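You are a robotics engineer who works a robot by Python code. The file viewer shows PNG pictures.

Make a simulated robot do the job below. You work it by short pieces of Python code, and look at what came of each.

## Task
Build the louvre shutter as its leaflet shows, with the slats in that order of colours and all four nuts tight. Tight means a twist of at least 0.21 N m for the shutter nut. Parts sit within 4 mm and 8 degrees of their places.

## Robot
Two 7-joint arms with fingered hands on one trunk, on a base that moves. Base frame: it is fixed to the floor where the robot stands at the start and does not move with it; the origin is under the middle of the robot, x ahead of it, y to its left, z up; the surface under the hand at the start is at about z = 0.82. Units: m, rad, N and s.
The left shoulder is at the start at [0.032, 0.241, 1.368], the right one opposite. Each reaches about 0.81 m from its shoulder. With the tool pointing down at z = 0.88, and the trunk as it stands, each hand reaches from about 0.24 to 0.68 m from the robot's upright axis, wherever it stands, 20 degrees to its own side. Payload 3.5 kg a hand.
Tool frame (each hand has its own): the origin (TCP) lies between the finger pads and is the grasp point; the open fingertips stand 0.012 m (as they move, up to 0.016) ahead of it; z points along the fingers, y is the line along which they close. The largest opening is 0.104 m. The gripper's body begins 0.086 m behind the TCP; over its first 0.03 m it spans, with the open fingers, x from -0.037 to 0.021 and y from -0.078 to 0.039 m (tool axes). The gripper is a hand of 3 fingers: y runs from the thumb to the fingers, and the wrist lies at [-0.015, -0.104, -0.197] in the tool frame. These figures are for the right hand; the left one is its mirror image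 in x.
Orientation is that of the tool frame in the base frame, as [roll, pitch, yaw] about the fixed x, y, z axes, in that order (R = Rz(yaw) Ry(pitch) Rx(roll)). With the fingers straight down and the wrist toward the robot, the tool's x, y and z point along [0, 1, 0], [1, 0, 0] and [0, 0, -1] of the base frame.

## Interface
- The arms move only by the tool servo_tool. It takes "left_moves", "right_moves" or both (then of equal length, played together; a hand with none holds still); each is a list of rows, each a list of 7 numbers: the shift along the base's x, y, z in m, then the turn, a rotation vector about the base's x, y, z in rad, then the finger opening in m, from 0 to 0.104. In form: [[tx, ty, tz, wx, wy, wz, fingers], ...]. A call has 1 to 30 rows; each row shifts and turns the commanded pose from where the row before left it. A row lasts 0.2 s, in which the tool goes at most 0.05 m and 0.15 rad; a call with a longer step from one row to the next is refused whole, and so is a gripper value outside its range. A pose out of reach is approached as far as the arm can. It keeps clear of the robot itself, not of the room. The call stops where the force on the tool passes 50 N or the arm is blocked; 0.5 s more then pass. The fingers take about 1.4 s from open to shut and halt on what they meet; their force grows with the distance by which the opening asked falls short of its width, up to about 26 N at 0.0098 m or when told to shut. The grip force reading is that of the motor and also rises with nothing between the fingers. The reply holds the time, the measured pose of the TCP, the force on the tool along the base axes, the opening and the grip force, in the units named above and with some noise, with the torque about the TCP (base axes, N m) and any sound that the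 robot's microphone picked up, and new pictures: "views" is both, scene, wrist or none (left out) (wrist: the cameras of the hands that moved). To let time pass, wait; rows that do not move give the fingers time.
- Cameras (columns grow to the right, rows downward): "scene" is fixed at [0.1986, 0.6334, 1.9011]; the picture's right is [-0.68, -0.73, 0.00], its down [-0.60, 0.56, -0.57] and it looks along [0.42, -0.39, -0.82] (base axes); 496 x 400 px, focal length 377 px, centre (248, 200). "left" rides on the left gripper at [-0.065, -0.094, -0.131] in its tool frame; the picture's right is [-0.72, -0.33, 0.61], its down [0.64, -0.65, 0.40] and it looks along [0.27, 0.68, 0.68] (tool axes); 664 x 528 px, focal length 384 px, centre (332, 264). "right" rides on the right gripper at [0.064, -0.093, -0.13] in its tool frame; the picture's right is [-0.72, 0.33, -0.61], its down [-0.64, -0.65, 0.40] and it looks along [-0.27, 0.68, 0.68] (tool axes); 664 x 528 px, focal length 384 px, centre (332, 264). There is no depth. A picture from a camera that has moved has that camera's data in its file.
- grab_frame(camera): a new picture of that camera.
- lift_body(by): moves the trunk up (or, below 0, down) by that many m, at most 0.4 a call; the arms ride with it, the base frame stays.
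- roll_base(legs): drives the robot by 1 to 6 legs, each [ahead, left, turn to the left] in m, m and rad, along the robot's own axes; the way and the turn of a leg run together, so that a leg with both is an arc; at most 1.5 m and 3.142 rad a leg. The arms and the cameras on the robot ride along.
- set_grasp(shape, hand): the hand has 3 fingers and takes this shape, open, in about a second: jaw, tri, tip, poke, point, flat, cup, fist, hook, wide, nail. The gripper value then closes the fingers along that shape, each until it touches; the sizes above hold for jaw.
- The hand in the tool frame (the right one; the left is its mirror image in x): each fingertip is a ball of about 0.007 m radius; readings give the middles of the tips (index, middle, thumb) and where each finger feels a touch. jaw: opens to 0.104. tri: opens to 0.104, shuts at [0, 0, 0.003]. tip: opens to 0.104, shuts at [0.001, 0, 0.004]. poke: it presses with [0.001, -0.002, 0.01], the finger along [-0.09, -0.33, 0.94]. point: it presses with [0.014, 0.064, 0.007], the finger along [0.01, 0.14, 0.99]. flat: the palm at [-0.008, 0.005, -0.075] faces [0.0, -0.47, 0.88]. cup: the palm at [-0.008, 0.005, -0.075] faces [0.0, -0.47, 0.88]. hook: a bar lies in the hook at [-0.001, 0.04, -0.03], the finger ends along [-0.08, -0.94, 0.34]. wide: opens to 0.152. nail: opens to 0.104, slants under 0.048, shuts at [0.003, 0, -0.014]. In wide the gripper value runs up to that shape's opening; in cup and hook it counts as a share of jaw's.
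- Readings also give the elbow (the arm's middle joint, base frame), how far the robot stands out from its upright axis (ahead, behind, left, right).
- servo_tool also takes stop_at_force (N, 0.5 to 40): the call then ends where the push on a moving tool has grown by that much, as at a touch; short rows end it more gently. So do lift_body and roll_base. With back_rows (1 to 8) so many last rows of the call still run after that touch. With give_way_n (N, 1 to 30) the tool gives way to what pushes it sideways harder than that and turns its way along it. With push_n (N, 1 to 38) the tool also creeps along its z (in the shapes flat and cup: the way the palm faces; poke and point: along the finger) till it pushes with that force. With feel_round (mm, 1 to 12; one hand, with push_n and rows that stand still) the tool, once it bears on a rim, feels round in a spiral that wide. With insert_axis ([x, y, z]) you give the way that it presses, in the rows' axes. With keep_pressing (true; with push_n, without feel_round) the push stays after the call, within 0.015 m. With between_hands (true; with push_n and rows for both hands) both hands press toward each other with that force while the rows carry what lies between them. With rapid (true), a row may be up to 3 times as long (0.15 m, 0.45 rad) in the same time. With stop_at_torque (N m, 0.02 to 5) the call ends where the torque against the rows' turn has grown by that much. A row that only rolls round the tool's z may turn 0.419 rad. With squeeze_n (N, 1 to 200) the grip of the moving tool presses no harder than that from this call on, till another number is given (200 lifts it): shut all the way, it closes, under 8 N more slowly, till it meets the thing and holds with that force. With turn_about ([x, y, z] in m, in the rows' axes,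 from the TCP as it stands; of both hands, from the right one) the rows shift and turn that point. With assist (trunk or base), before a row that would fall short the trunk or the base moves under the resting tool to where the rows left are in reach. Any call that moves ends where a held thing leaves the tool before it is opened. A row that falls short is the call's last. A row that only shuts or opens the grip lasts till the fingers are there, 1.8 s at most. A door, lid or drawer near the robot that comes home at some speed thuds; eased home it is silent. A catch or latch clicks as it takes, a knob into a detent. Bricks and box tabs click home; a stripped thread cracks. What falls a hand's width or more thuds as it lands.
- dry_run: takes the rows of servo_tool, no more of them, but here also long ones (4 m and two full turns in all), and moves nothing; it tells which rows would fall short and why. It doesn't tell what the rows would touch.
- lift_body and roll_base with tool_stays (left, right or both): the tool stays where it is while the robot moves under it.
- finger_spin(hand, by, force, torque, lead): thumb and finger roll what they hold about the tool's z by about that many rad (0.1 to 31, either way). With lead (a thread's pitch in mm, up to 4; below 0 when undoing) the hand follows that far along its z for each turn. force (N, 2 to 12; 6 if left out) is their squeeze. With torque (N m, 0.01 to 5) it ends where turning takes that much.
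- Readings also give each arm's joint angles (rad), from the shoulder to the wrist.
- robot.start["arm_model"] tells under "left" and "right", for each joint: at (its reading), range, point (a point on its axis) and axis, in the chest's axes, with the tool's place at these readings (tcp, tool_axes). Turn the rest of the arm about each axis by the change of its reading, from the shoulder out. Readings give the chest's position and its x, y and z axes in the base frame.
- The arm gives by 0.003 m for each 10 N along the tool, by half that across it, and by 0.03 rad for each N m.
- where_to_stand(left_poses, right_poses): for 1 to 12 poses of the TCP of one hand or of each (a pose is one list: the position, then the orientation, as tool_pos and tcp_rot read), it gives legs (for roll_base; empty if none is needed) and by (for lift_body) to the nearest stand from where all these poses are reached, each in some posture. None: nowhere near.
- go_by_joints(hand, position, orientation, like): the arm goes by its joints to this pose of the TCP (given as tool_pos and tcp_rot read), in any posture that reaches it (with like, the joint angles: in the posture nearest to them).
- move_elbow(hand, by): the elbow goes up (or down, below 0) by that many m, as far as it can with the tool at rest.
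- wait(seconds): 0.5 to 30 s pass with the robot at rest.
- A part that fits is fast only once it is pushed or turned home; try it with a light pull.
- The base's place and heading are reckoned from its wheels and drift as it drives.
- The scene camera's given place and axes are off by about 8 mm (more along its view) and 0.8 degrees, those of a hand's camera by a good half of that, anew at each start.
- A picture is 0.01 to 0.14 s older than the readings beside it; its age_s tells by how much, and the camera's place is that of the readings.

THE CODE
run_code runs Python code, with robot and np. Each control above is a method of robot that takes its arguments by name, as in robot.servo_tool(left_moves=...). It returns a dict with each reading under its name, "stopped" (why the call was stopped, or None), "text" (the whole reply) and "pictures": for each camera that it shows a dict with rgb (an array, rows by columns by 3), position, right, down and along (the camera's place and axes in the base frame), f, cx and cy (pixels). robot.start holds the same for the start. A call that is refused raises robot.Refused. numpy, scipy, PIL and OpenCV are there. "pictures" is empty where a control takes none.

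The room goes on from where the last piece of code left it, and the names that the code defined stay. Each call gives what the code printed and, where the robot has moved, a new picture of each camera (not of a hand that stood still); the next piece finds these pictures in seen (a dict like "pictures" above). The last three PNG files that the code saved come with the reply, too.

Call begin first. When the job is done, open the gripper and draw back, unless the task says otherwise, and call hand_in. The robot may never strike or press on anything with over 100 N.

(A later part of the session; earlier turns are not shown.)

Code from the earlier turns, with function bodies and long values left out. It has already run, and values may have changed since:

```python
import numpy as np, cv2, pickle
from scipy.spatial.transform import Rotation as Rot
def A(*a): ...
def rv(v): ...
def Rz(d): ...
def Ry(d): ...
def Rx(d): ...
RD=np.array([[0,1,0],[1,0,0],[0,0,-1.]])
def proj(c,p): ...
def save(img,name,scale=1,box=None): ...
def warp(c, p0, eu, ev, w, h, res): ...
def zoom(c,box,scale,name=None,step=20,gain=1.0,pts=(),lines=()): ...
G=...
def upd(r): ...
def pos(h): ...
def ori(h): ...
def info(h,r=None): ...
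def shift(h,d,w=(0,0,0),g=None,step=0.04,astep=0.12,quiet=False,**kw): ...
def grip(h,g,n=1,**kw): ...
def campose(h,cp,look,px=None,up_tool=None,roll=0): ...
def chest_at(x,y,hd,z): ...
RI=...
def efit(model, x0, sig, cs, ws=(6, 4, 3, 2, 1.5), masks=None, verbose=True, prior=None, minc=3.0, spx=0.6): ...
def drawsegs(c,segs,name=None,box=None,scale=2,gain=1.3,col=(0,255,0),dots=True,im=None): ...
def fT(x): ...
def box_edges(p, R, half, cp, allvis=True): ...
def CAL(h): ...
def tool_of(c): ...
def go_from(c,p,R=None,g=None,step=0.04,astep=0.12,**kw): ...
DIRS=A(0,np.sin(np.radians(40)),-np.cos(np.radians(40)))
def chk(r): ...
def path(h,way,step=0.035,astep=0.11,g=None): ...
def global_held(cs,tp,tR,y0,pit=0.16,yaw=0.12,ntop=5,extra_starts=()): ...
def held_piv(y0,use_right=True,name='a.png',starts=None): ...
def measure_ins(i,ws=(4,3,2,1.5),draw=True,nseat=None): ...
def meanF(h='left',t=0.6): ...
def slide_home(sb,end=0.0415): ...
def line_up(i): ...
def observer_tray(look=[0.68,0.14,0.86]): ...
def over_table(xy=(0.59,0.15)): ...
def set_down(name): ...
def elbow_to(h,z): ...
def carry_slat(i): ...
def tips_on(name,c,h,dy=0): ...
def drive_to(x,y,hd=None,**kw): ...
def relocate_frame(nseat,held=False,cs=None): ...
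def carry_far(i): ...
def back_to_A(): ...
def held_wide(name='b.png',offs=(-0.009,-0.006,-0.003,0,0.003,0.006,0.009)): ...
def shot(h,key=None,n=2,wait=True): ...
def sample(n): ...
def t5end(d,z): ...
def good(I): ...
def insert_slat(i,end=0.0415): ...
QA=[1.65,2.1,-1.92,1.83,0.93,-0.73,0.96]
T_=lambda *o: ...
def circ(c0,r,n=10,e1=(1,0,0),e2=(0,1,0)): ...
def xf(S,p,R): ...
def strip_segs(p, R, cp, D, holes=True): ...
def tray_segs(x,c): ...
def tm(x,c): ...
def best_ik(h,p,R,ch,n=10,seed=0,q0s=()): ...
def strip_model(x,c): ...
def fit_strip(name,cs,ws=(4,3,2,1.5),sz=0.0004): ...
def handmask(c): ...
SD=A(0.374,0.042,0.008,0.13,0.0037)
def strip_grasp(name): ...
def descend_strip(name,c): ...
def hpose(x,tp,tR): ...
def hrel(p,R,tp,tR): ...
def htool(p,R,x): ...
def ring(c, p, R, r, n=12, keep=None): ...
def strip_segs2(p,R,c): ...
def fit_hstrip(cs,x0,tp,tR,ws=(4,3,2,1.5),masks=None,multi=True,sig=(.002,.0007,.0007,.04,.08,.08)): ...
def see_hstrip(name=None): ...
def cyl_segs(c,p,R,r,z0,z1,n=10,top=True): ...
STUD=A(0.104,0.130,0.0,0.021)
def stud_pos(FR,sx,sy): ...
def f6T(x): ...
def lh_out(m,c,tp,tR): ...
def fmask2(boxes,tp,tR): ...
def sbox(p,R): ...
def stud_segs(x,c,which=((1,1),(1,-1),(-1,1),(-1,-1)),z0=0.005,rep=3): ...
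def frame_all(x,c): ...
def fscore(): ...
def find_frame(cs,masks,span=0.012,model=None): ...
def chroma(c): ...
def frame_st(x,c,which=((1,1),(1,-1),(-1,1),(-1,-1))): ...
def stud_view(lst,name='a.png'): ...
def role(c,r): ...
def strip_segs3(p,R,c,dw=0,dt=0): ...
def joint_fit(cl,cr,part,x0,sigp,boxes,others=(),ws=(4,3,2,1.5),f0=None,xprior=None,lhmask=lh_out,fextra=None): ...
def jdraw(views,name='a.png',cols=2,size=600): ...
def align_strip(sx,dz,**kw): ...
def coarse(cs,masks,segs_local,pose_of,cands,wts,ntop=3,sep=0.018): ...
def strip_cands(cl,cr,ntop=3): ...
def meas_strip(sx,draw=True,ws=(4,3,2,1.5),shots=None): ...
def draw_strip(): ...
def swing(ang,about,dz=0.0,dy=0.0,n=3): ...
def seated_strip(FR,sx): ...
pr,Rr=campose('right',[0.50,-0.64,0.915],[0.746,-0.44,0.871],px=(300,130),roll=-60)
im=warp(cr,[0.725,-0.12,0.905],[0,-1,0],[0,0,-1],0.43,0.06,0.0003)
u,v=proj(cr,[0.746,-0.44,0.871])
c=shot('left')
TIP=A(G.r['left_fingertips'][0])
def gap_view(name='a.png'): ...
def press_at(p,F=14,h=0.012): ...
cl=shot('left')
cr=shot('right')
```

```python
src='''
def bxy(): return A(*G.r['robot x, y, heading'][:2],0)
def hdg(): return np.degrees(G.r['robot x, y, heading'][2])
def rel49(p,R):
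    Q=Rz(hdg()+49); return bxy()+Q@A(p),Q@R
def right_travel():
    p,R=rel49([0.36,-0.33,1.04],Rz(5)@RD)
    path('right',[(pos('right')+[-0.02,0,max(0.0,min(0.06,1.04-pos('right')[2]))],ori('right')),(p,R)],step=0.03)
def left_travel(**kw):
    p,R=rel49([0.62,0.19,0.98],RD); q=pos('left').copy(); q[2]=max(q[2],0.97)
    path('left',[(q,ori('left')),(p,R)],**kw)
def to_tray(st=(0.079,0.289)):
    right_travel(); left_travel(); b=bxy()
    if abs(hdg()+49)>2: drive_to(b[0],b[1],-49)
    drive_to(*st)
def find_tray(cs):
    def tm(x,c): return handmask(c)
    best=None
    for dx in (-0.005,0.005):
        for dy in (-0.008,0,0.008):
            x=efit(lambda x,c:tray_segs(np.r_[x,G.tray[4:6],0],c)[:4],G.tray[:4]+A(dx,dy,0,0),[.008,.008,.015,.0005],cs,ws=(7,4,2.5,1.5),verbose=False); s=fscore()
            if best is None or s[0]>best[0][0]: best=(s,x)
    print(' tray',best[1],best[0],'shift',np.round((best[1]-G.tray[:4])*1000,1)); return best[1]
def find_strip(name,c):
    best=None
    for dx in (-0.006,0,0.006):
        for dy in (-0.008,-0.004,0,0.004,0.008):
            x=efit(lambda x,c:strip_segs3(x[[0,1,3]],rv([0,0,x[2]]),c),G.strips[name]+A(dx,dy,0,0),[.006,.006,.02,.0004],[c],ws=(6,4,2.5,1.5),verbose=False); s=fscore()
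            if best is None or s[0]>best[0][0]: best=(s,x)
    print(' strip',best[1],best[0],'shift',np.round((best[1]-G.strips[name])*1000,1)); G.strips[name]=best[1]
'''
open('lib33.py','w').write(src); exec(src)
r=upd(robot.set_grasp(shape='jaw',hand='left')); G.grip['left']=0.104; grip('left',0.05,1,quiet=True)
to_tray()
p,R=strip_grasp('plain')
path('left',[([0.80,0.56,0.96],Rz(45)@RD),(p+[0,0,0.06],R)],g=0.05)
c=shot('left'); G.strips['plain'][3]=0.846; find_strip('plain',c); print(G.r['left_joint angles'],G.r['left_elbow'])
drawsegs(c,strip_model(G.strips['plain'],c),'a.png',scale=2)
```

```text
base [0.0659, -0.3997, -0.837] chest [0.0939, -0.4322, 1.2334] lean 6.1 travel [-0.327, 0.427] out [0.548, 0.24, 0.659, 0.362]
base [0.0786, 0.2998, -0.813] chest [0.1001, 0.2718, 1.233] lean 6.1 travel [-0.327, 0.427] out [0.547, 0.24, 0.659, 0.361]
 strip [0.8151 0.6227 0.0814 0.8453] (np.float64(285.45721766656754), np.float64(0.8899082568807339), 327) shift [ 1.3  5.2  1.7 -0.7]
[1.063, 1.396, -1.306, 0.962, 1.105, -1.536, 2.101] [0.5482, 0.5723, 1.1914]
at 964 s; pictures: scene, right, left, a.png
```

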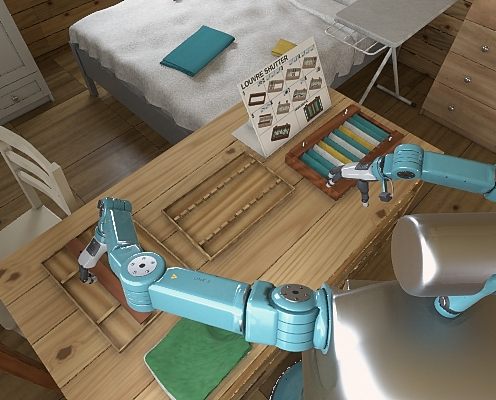

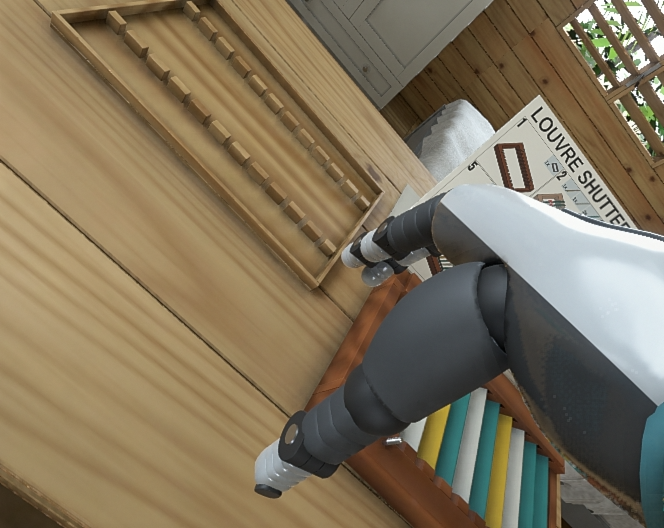

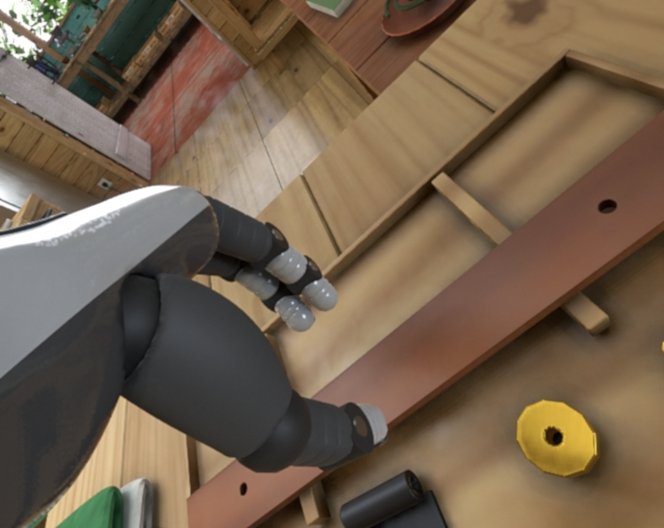

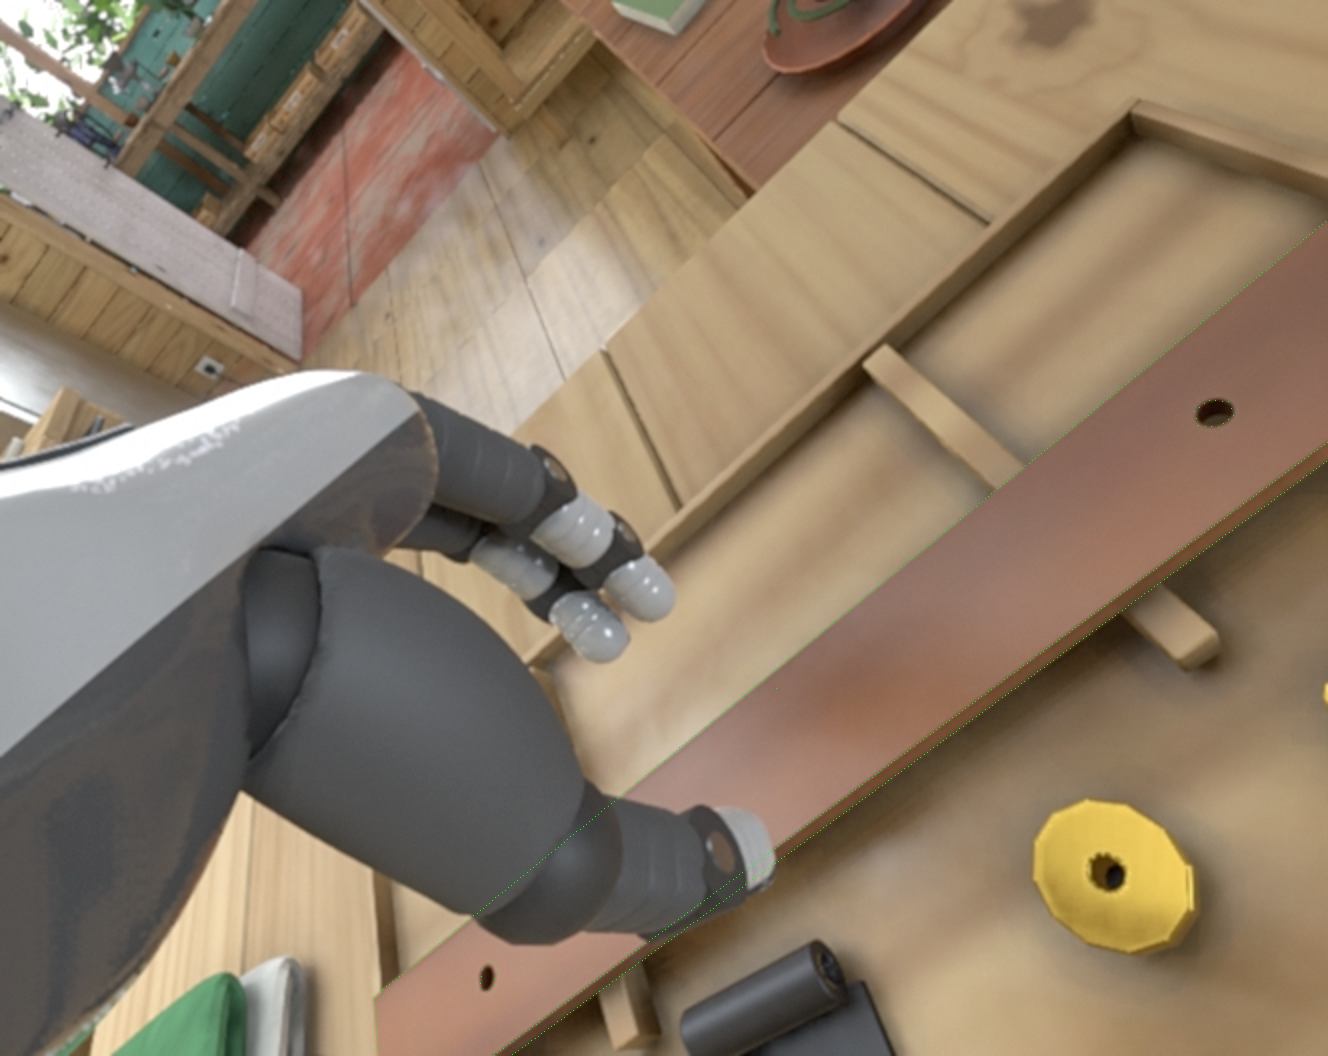

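```python
c=descend_strip('plain',c)
s=G.strips['plain']; G.xs=hrel(s[[0,1,3]],rv([0,0,s[2]])@Rz(180),*tool_of(c)); print(G.xs); G.xs0=G.xs+A(0,0,0.0006,0,0,0)
grip('left',0.0,1,squeeze_n=15)
chk(shift('left',[0,0,0.012],step=0.003,stop_at_force=5,quiet=True)); see_hstrip('a.png')
chk(shift('left',[0,0,0.03],step=0.008,quiet=True))
path('left',[(pos('left')+[0,0,0.08],ori('left')),([0.78,0.56,0.98],Rz(45)@RD),([0.70,0.48,0.98],RD)],step=0.02,astep=0.07)
see_hstrip('b.png')
for bx,by,hd in ((0.0,-0.42,-15),(-0.03,-0.45,-18),(-0.06,-0.45,-18)):
    ch=chest_at(bx,by,hd,1.23); o=best_ik('left',[0.541,-0.327,0.87],RD,ch,n=0,q0s=[QA]); print(bx,by,hd,(round(o[0][0],2),o[0][1].round(2),o[0][2].round(2)) if o else None)
    pr,Rr=campose('right',[0.22,-0.56,1.03],[0.539,-0.457,0.885],px=(318,232)); o=best_ik('right',pr,Rr,ch,n=0,q0s=[[1.3,0.62,-1.5,2,0.56,-0.84,0.8]]); print('   ',pr,(round(o[0][0],2),o[0][1].round(2),o[0][2].round(2)) if o else None)
```

```text
strip plain [0.814  0.6227 0.0814 0.845 ] moved [-1.1  0.  -0.  -1. ] q 0.99 n 261
 strip plain [0.8138 0.6225 0.0828 0.8446] moved [-0.2 -0.2  1.4 -0.4] q 0.99 n 259
 hover err [ -0.7   1.1 -19.2] [-0.   0.2 -0.3]
 strip plain [0.813  0.6224 0.0842 0.8449] moved [-0.8 -0.1  1.4  0.2] q 1.00 n 242
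 astride err [ 0.8  0.8 -1. ] [-0.3 -0.  -0. ] [0.24, 0.16, -0.09] []
 strip plain [0.8133 0.6228 0.0829 0.8456] moved [ 0.3  0.3 -1.3  0.7] q 0.98 n 250
 astride err [ 0.3 -0.   0.1] [-0.3 -0.1  0. ] [-0.14, 0.19, -0.28] []
[ 0.0007 -0.0005 -0.0008  0.0049  0.0012 -0.0002]
L t 971.0 p [0.8148, 0.6238, 0.8448] rpy [ 179.7    0.1 -175.2] F [-0.4, -0.2, 0.6] M [0.01, -0.04, -0.03] w 0.0371 gf 14.4 
   | left_mean force: [0.22, -0.08, -0.02]
   | left_touch: [[-0.006, 0.0217, 0.0039], [0.0108, 0.021, 0.0038], [0.0002, -0.0207, 0.0031]]
   | right_mean force: [-0.1, 0.15, -0.21]
   | left joints allow a turn about the tool's z of: [1.571, -0.175]
972.9 held [-1.  -0.5 -1.3] [ 0.6   0.94 -0.24] q 0.94 s 269 gf 15.3 Fz -0.65
980.6 held [-2.1  1.3  1.5] [-1.22  0.93 -0.17] q 0.95 s 253 gf 15.3 Fz -0.97
0.0 -0.42 -15 (np.float64(0.57), array([ 1.1 ,  0.85, -1.39,  1.94,  0.47, -1.35,  1.46]), array([ 0.35, -0.05,  1.11]))
    [ 0.3678 -0.5527  0.9402] (np.float64(0.16), array([ 0.89,  0.74, -1.29,  2.35,  0.3 , -1.04,  0.74]), array([ 0.11, -0.89,  1.06]))
-0.03 -0.45 -18 (np.float64(0.61), array([ 1.07,  0.98, -1.34,  1.91,  0.52, -1.24,  1.4 ]), array([ 0.32, -0.06,  1.12]))
    [ 0.3678 -0.5527  0.9402] (np.float64(0.33), array([ 0.97,  0.54, -1.32,  2.18,  0.34, -1.05,  0.7 ]), array([ 0.11, -0.89,  1.05]))
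-0.06 -0.45 -18 (np.float64(0.73), array([ 1.1 ,  0.94, -1.34,  1.78,  0.56, -1.18,  1.32]), array([ 0.3 , -0.07,  1.12]))
    [ 0.3678 -0.5527  0.9402] (np.float64(0.44), array([ 1.01,  0.5 , -1.31,  2.07,  0.4 , -1.  ,  0.66]), array([ 0.09, -0.88,  1.06]))
at 981 s; pictures: scene, left, a.png, b.png
```

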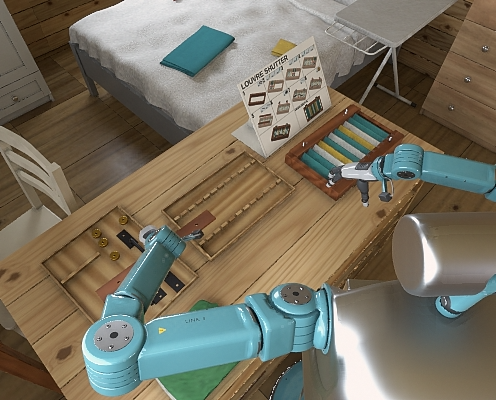

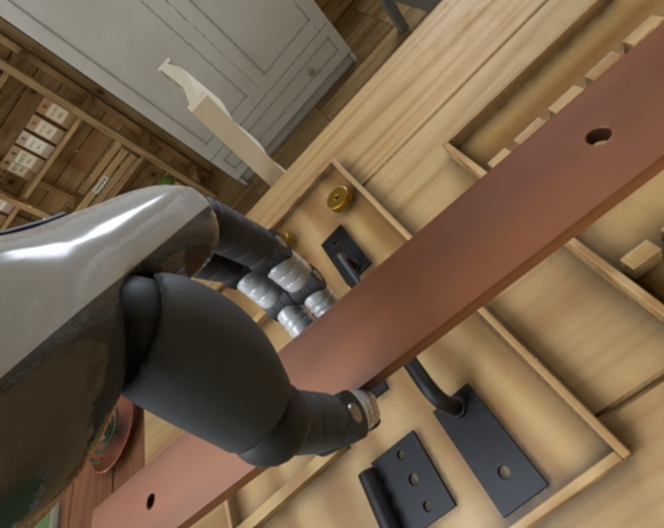

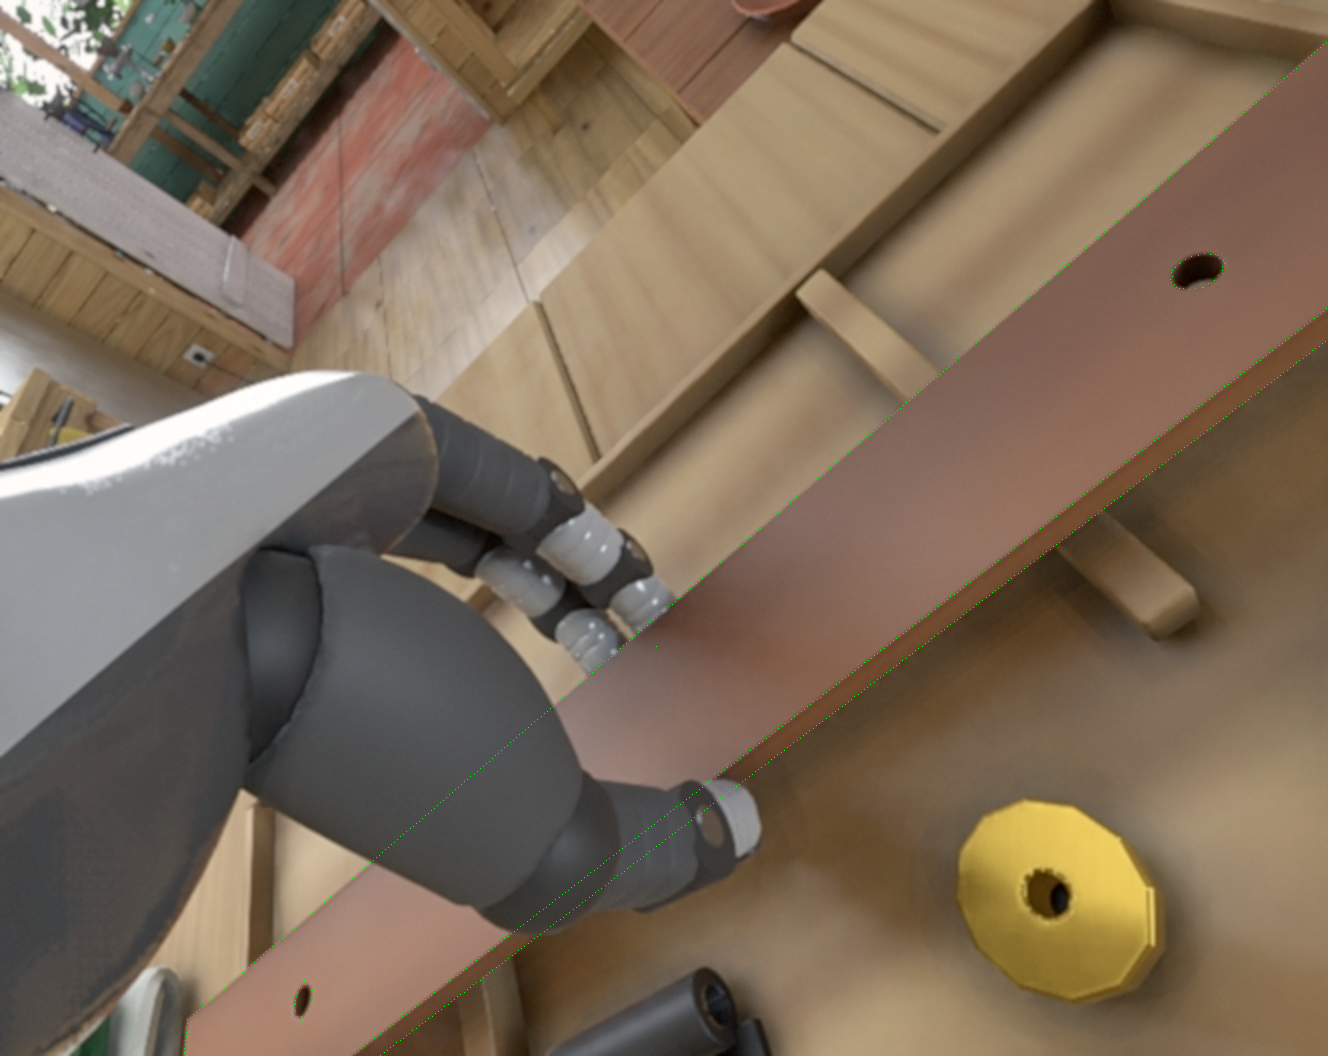

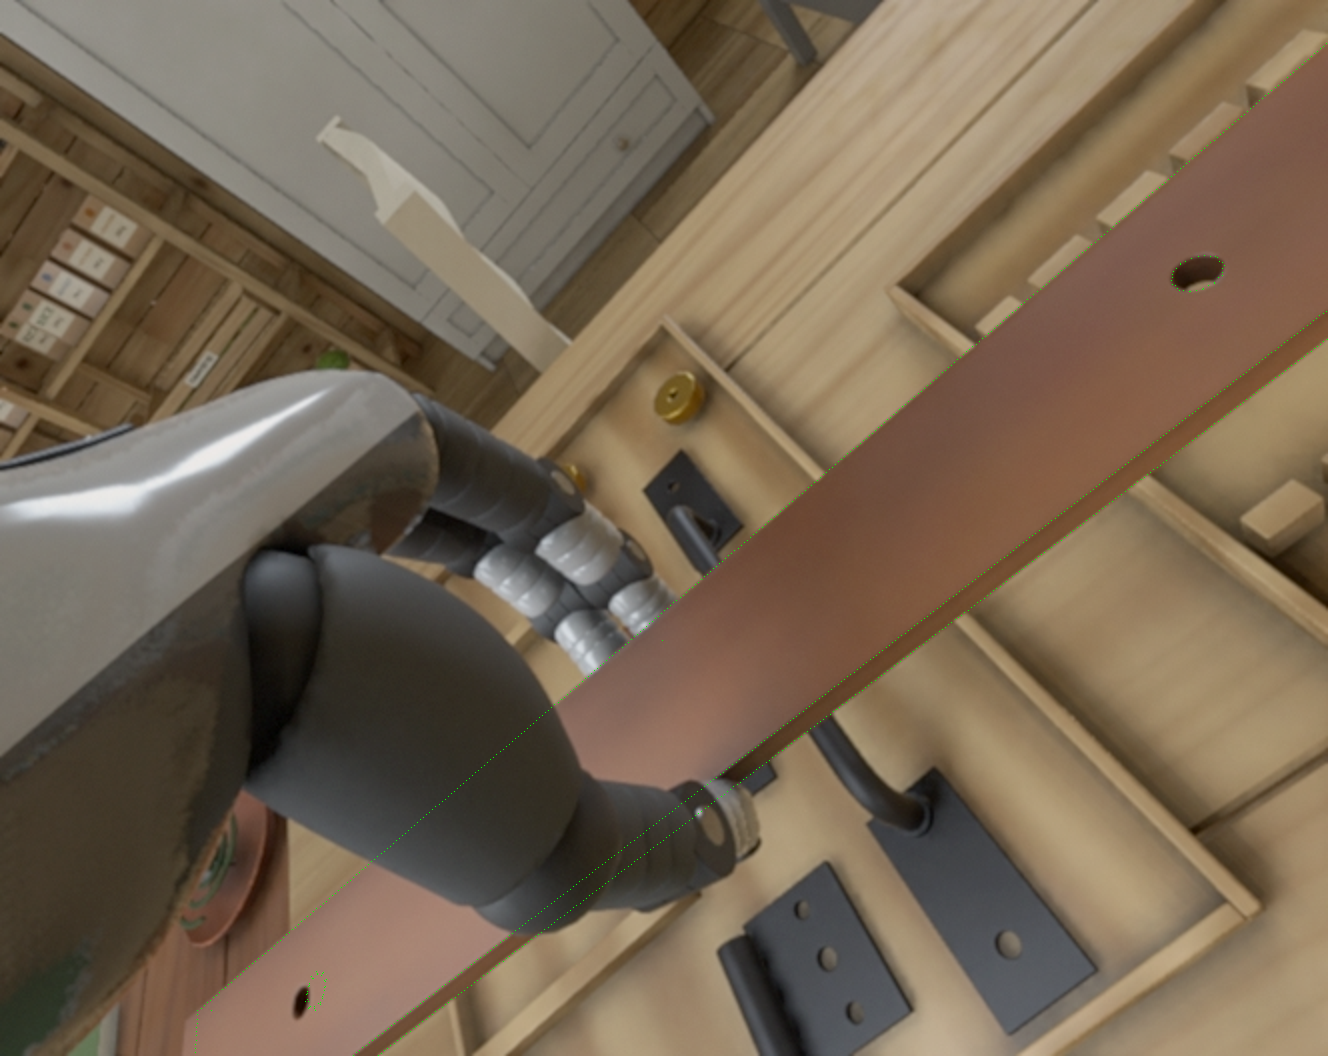

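```python
src='''
def to_frame(st,hd=-18):
    drive_to(st[0],st[1]); b=bxy(); drive_to(b[0],b[1],hd)
'''
open('lib34.py','w').write(src); exec(src)
G.xs0=A(-0.0005,-0.0005,-0.0005,0.003,0.01,-0.003); G.xs=G.xs0.copy()
to_frame((-0.05,-0.45))
info('left'); info('right')
pr,Rr=campose('right',[0.22,-0.58,1.03],[0.539,-0.457,0.885],px=(318,232)); path('right',[(pr,Rr)])
path('left',[([0.46,-0.12,0.98],Rz(12)@RD),([0.535,-0.327,0.95],RD)],step=0.025,astep=0.07)
print(G.r['left_joint angles'],G.r['left_elbow'],G.r['right_joint angles'],G.r['right_elbow'])
cl=shot('left'); cr=shot('right'); tp,tR=tool_of(cl); mk=fmask2([sbox(*hpose(G.xs,tp,tR))]+G.covers(),tp,tR)
fr=find_frame([cr],mk); G.FR=np.r_[fr[:3],0.8663]
J=meas_strip(-1)
```

```text
base [-0.0484, -0.4507, -0.795] chest [-0.0234, -0.4765, 1.2366] lean 6.0 travel [-0.331, 0.423] out [0.548, 0.24, 0.636, 0.361]
base [-0.0486, -0.4479, -0.295] chest [-0.0153, -0.4611, 1.2356] lean 6.0 travel [-0.331, 0.423] out [0.547, 0.24, 0.636, 0.36]
L t 986.8 p [0.4061, 0.014, 0.9784] rpy [-179.8   -0.5  119.5] F [0.2, -0.5, -0.6] M [-0.02, -0.01, -0.01] w 0.0357 gf 14.9 
R t 986.8 p [0.4315, -0.5382, 1.0382] rpy [-179.9    0.2  127.4] F [0.6, 0.3, -0.3] M [-0.03, -0.02, -0.03] w 0.1033 gf 0.0 
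[1.237, 1.005, -1.292, 1.977, 0.7, -1.368, 1.302] [0.3135, -0.0581, 1.1539] [1.248, 0.63, -1.578, 2.14, 0.387, -0.846, 0.876] [0.1186, -0.9149, 1.1164]
 frame [ 0.6414 -0.3308  0.0023  0.8689] score 141 q 0.90 n 168 shift [-1.4 -4.3  8.8  2.6]
 hole-stud L [-4.8  4.7 47.5] R [-2.2  4.7 43.1] roll 0.1 | held [-1.  -0.4 -1.3] [ 0.   1.3 -0.5] 24/0.62 8/0.50 299/0.85 148/0.87 16/0.50 102/0.96 fr [ 0.639  -0.3324 -0.0006  0.8708] cam [ 0.2 -0.3 -0.8]
at 992 s; pictures: scene, right, left, a.png
```

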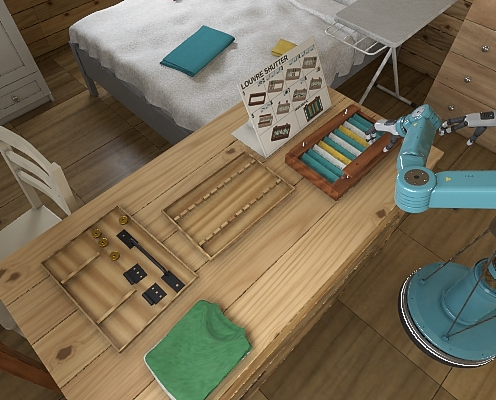

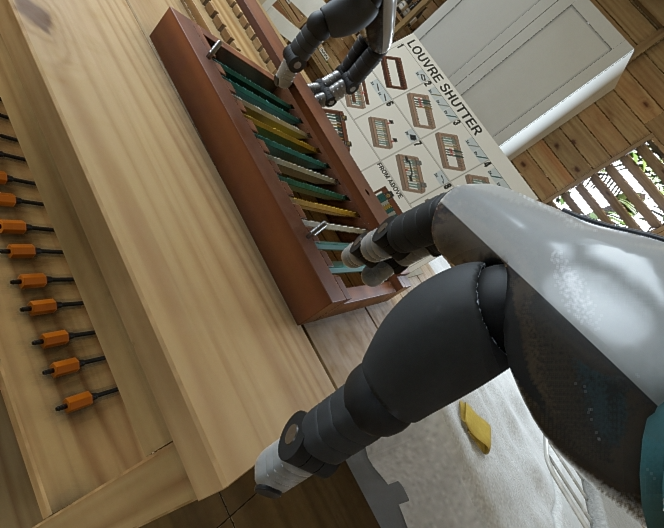

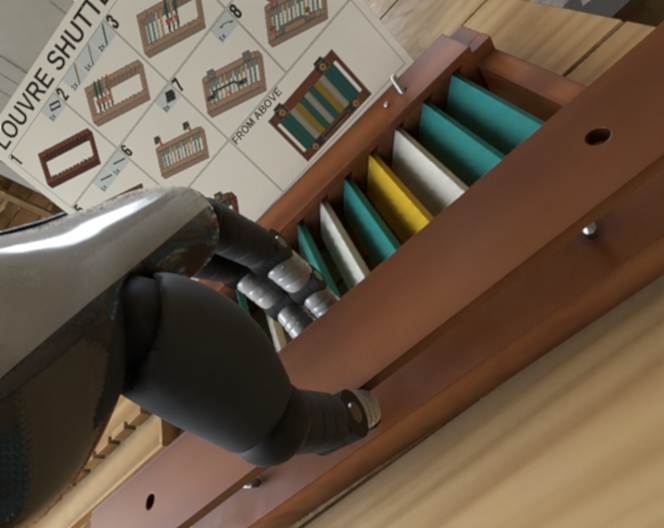

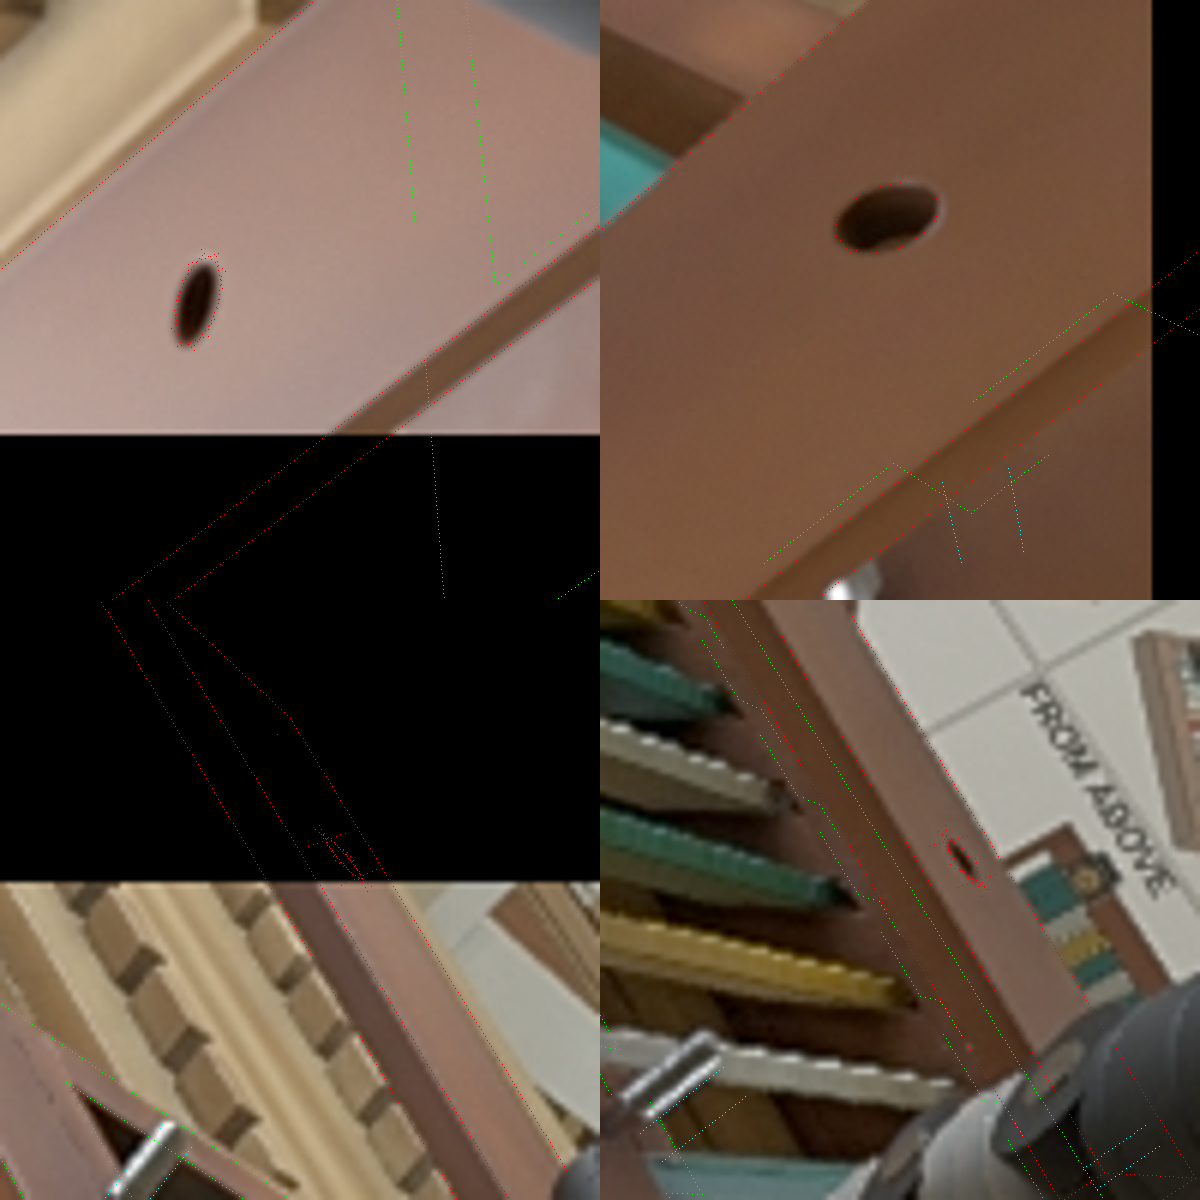

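```python
src='''
G.have={1:True,-1:False}; G.studz={(1,1):0.010,(1,-1):0.010,(-1,1):0.006,(-1,-1):0.006}
def frame_model(x,c):
    p,R=(fT(x) if len(x)==4 else f6T(x)); cp=R.T@(c['position']-p); hw,hl,hi,hg,y0,op,pt,ry=G.D; H=0.045; S=[]
    if c.get('chroma'):
        for k,z0 in G.studz.items():
            q,_=stud_pos(x,*k); S+=cyl_segs(c,q,R,0.003,z0,STUD[3]-0.0015,top=False)*4
        return S
    def add(a,b,on=True,rep=1): S.extend([(A(a),A(b) if on else A(a))]*rep)
    near=cp[0]<-hw; right=cp[1]<-hl; left=cp[1]>hl
    add((-hw,-hl,0),(-hw,hl,0),not G.have[-1]); add((-hw,-hl,-H),(-hw,hl,-H),near)
    add((-hw,-hl,0),(-hw,-hl,-H),near or right,2); add((-hw,hl,0),(-hw,hl,-H),near or left,2)
    add((-hw,hl,0),(hw,hl,0),True); add((-hi,ry,0),(hi,ry,0),True)
    for s in (-1,1):
        add((s*hi,-hl,0),(s*hw,-hl,0),True,2)
        if G.have[s]:
            B=box_edges(A(s*STUD[0],0,0.004),np.eye(3),(0.021,0.187,0.004),cp)
            for j,(a,b) in enumerate(B): add(a,b,not(a[2]<0.001 and b[2]<0.001),1 if 4<=j<8 else 2)
        else:
            add((s*hi,ry,0),(s*hi,y0,0))
            for i in range(11):
                yl=y0-pt*i; add((s*hi,yl,0),(s*hg,yl,0)); add((s*hi,yl-op-0.001,0),(s*hi,yl-pt+0.001,0)); add((s*hg,yl,0),(s*hg,yl-op,0))
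    for i in range(11):
        q=A(0,0.1377-0.031*i,0)+DIRS*0.005-RI[:,1]*0.003; up=(cp-q)@DIRS<0 and (cp-q)@RI[:,1]>0.02
        add(q+[-0.02,0,0],q+[0.02,0,0],not up or True)
    S=np.array(S); return list(S@R.T+p)
def frame_st(x,c): return frame_model(x,c)
def find_frame(cs,masks,span=0.02,spx=0.004):
    best=None; cs=[role(c,r) for c in cs for r in ('frame','stud')]
    for dy in np.arange(-span,span+1e-6,0.005):
        for dx in ((-spx,spx) if spx else (0,)):
            x0=G.FR+A(dx,dy,0,0); x=efit(frame_model,x0,[.006,.004,.015,.0005],cs,ws=(7,4,2.5,1.5),masks=masks,verbose=False); s=fscore()
            if best is None or s[0]>best[0][0]: best=(s,x)
    print(' frame',best[1],'score %d q %.2f n %d'%best[0],'shift',np.round((best[1]-G.FR)*1000,1)); return best[1]
def fdraw(c,x,name=None,**kw): return drawsegs(c,frame_model(x,c)+frame_model(x,dict(c,chroma=True)),name,**kw)
'''
open('lib35.py','w').write(src); exec(src)
G.covers=lambda: []
pr,Rr=campose('right',[0.27,-0.58,1.03],[0.539,-0.457,0.885],px=(322,245)); path('right',[(pr,Rr)])
cl=shot('left'); cr=shot('right'); tp,tR=tool_of(cl); mk=fmask2([sbox(*hpose(G.xs,tp,tR))],tp,tR)
G.FR=A(0.642,-0.325,-0.003,0.8663)
fr=find_frame([cl,cr],mk); G.FR=np.r_[fr[:3],0.8663]
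fdraw(cl,fr,'a.png',scale=2); fdraw(cr,fr,'b.png',box=(100,0,460,380),scale=3)
```

```text
frame [ 0.6475 -0.3208  0.0035  0.8662] score 390 q 0.71 n 591 shift [ 5.5  4.2  6.5 -0.1]
at 994 s; pictures: scene, right, a.png, b.png
```

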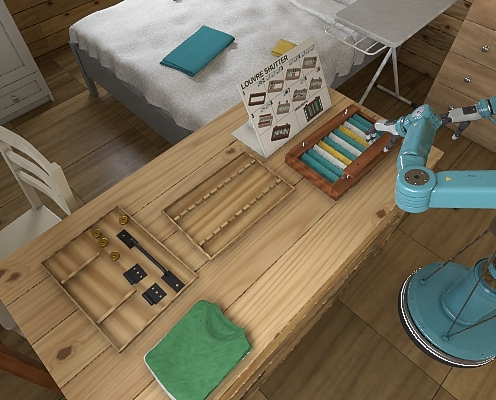

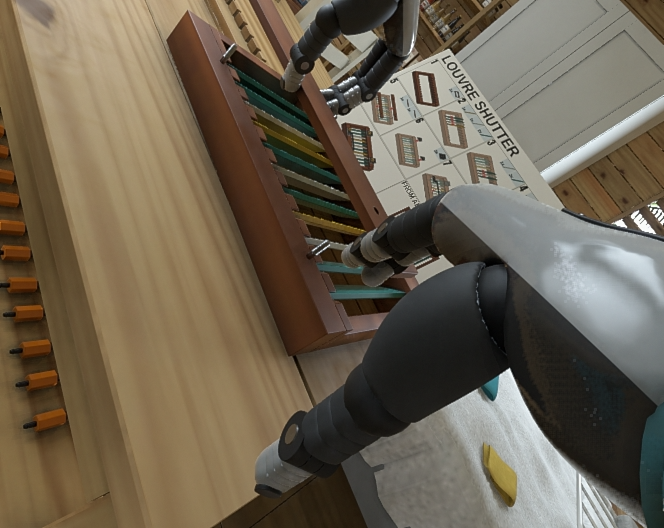

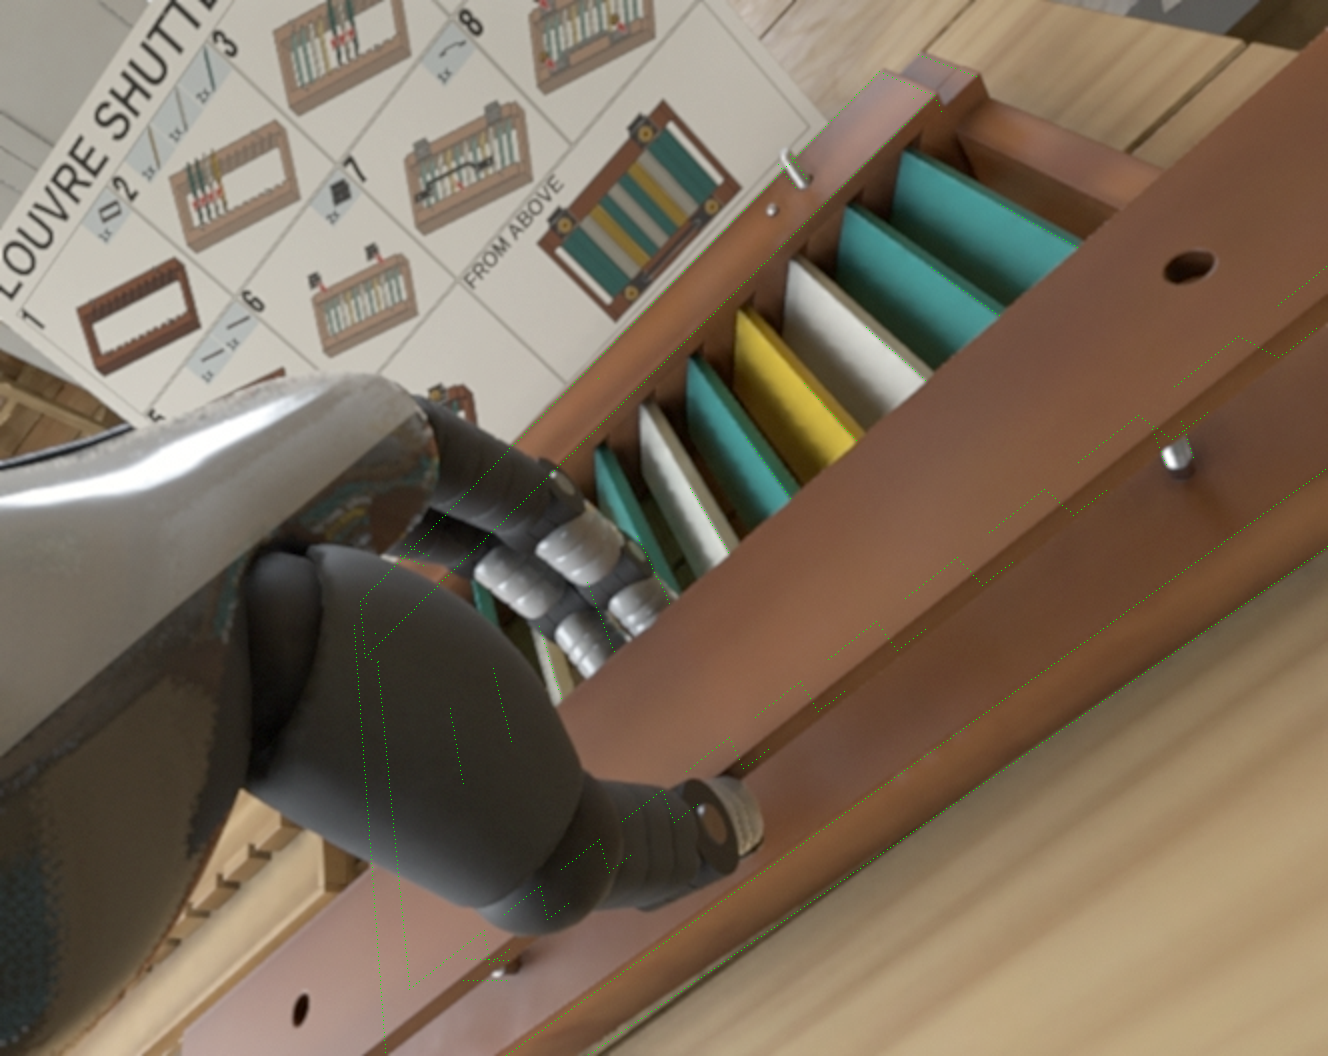

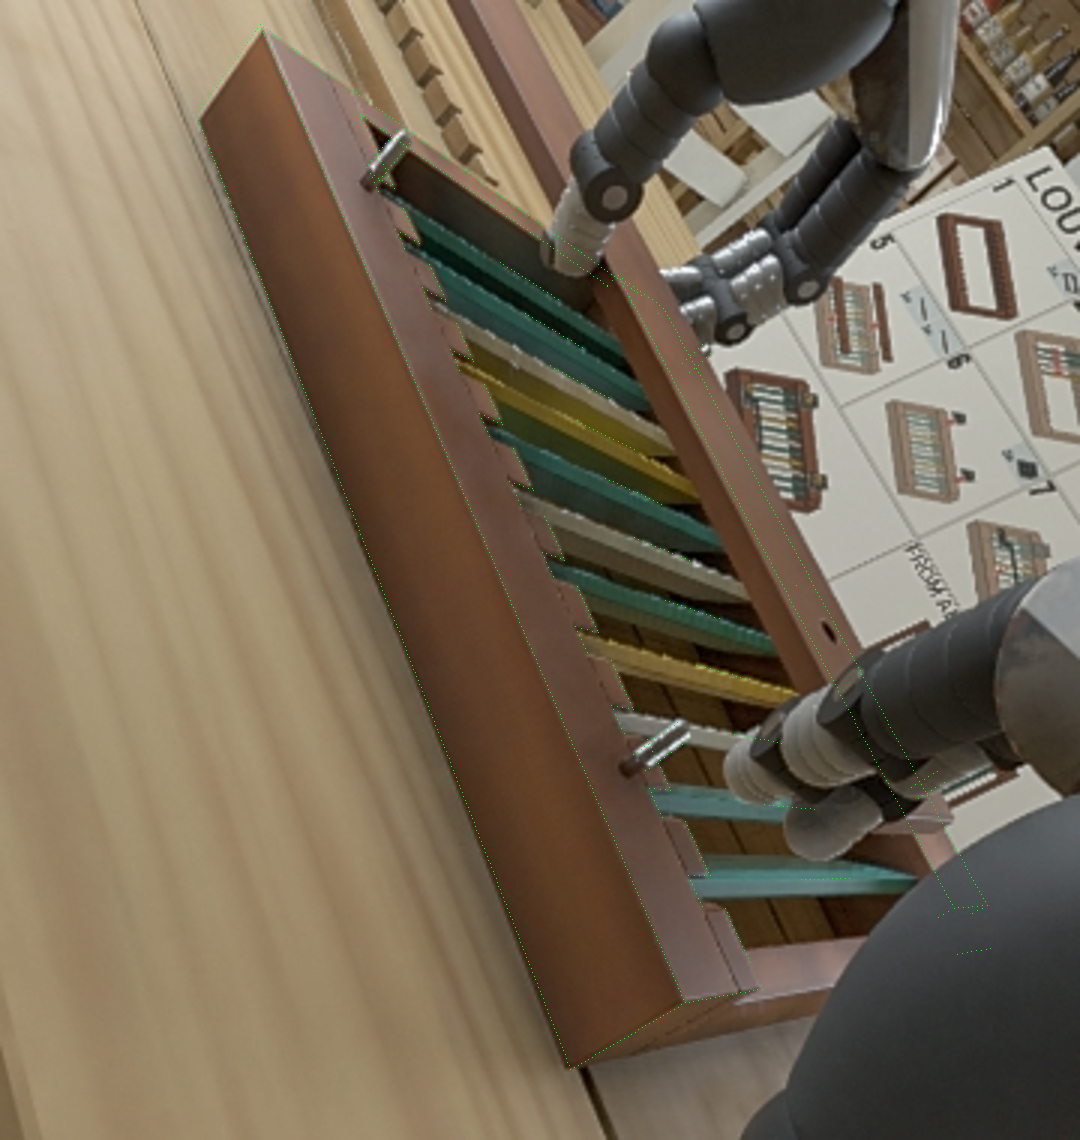

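```python
pr,Rr=campose('right',[0.27,-0.58,1.03],[0.544,-0.451,0.885],px=(300,240)); path('right',[(pr,Rr)])
J=meas_strip(-1,draw=False)
chk(align_strip(-1,0.014)); J=meas_strip(-1,draw=False)
def nudge(d,w=(0,0,0),**kw):
    d=A(d).copy(); n=np.linalg.norm(d[:2])
    if n>1e-9: d[:2]*=max(0.45,1-0.0007/n)
    return shift('left',d,w,step=0.004,astep=0.02,quiet=True,**kw)
def align_strip2(sx,dz,**kw):
    J=G.J; pf,Rf=f6T(J['X'][:6]); Rt=Rf@Rz(90*np.sign(J['Rp'][1,0])); pt=pf+Rf@A(sx*STUD[0],0,STUD[3]+SD[2]+dz)
    tp,tR=htool(pt,Rt,G.xs); return nudge(tp-J['tp'],Rot.from_matrix(tR@J['tR'].T).as_rotvec(),**kw)
for k in range(5):
    chk(align_strip2(-1,0.003)); J=meas_strip(-1,draw=False)
    if max(np.abs(J['L'][:2]).max(),np.abs(J['R'][:2]).max())<0.0006: break
draw_strip()
```

```text
hole-stud L [-13.3  -7.4  51.5] R [-11.7  -7.4  46.8] roll 0.4 | held [-1.  -0.3 -1. ] [0.4 1.3 0.1] 319/0.79 12/1.00 285/0.79 271/0.81 24/0.50 100/0.98 fr [ 0.6482 -0.3208 -0.0059  0.8666] cam [-2.6 -1.3  0.5]
 hole-stud L [ 2.6 -0.8 17.3] R [ 1.3 -0.8 17.9] roll 0.4 | held [-0.6 -0.7 -1.4] [0.7 1.3 0.1] 323/0.85 8/1.00 308/0.86 275/0.77 24/0.67 142/0.94 fr [ 0.6487 -0.3211 -0.0046  0.8667] cam [-2.2 -1.2  0. ]
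 hole-stud L [ 0.4 -1.2  2.1] R [ 1.3 -1.2  2.6] roll 0.0 | held [-0.5 -0.7 -1.6] [1.1 1.2 0.2] 320/0.82 12/0.67 310/0.91 255/0.78 8/0.50 171/0.91 fr [ 0.6486 -0.3198 -0.0044  0.8667] cam [-2.6 -2.3  0.1]
 hole-stud L [ 0.4 -0.3  1.7] R [-0.7 -0.3  1.7] roll 0.0 | held [-0.6 -0.7 -1.6] [1.1 1.2 0.2] 319/0.83 12/1.00 307/0.92 257/0.81 4/1.00 169/0.90 fr [ 0.6483 -0.3202 -0.006   0.867 ] cam [-2.7 -2.4  0.3]
 hole-stud L [-1.2 -0.2  3.6] R [ 0.8 -0.2  3.9] roll -0.3 | held [-0.6 -0.8 -1.5] [ 0.7  1.2 -0.1] 322/0.81 8/1.00 310/0.82 256/0.77 12/0.33 170/0.78 fr [ 0.6485 -0.3206 -0.0052  0.8663] cam [-2.6 -1.4  0.5]
 hole-stud L [-0.2  0.3  3.9] R [-0.8  0.3  3.3] roll -0.0 | held [-0.3 -1.  -2. ] [0.7 1.1 0. ] 318/0.83 8/1.00 309/0.80 258/0.77 8/0.50 172/0.94 fr [ 0.6485 -0.3206 -0.0043  0.867 ] cam [-2.5 -1.4 -0.2]
 hole-stud L [-0.2 -0.2  2.5] R [-0.3 -0.2  1. ] roll 0.4 | held [-0.8 -0.7 -1.4] [ 1.1  1.3 -0.1] 318/0.83 12/1.00 309/0.89 256/0.83 12/0.33 176/0.84 fr [ 0.649  -0.3208 -0.0048  0.8671] cam [-3.2 -1.6  0.1]
at 1003 s; pictures: scene, right, left, a.png
```

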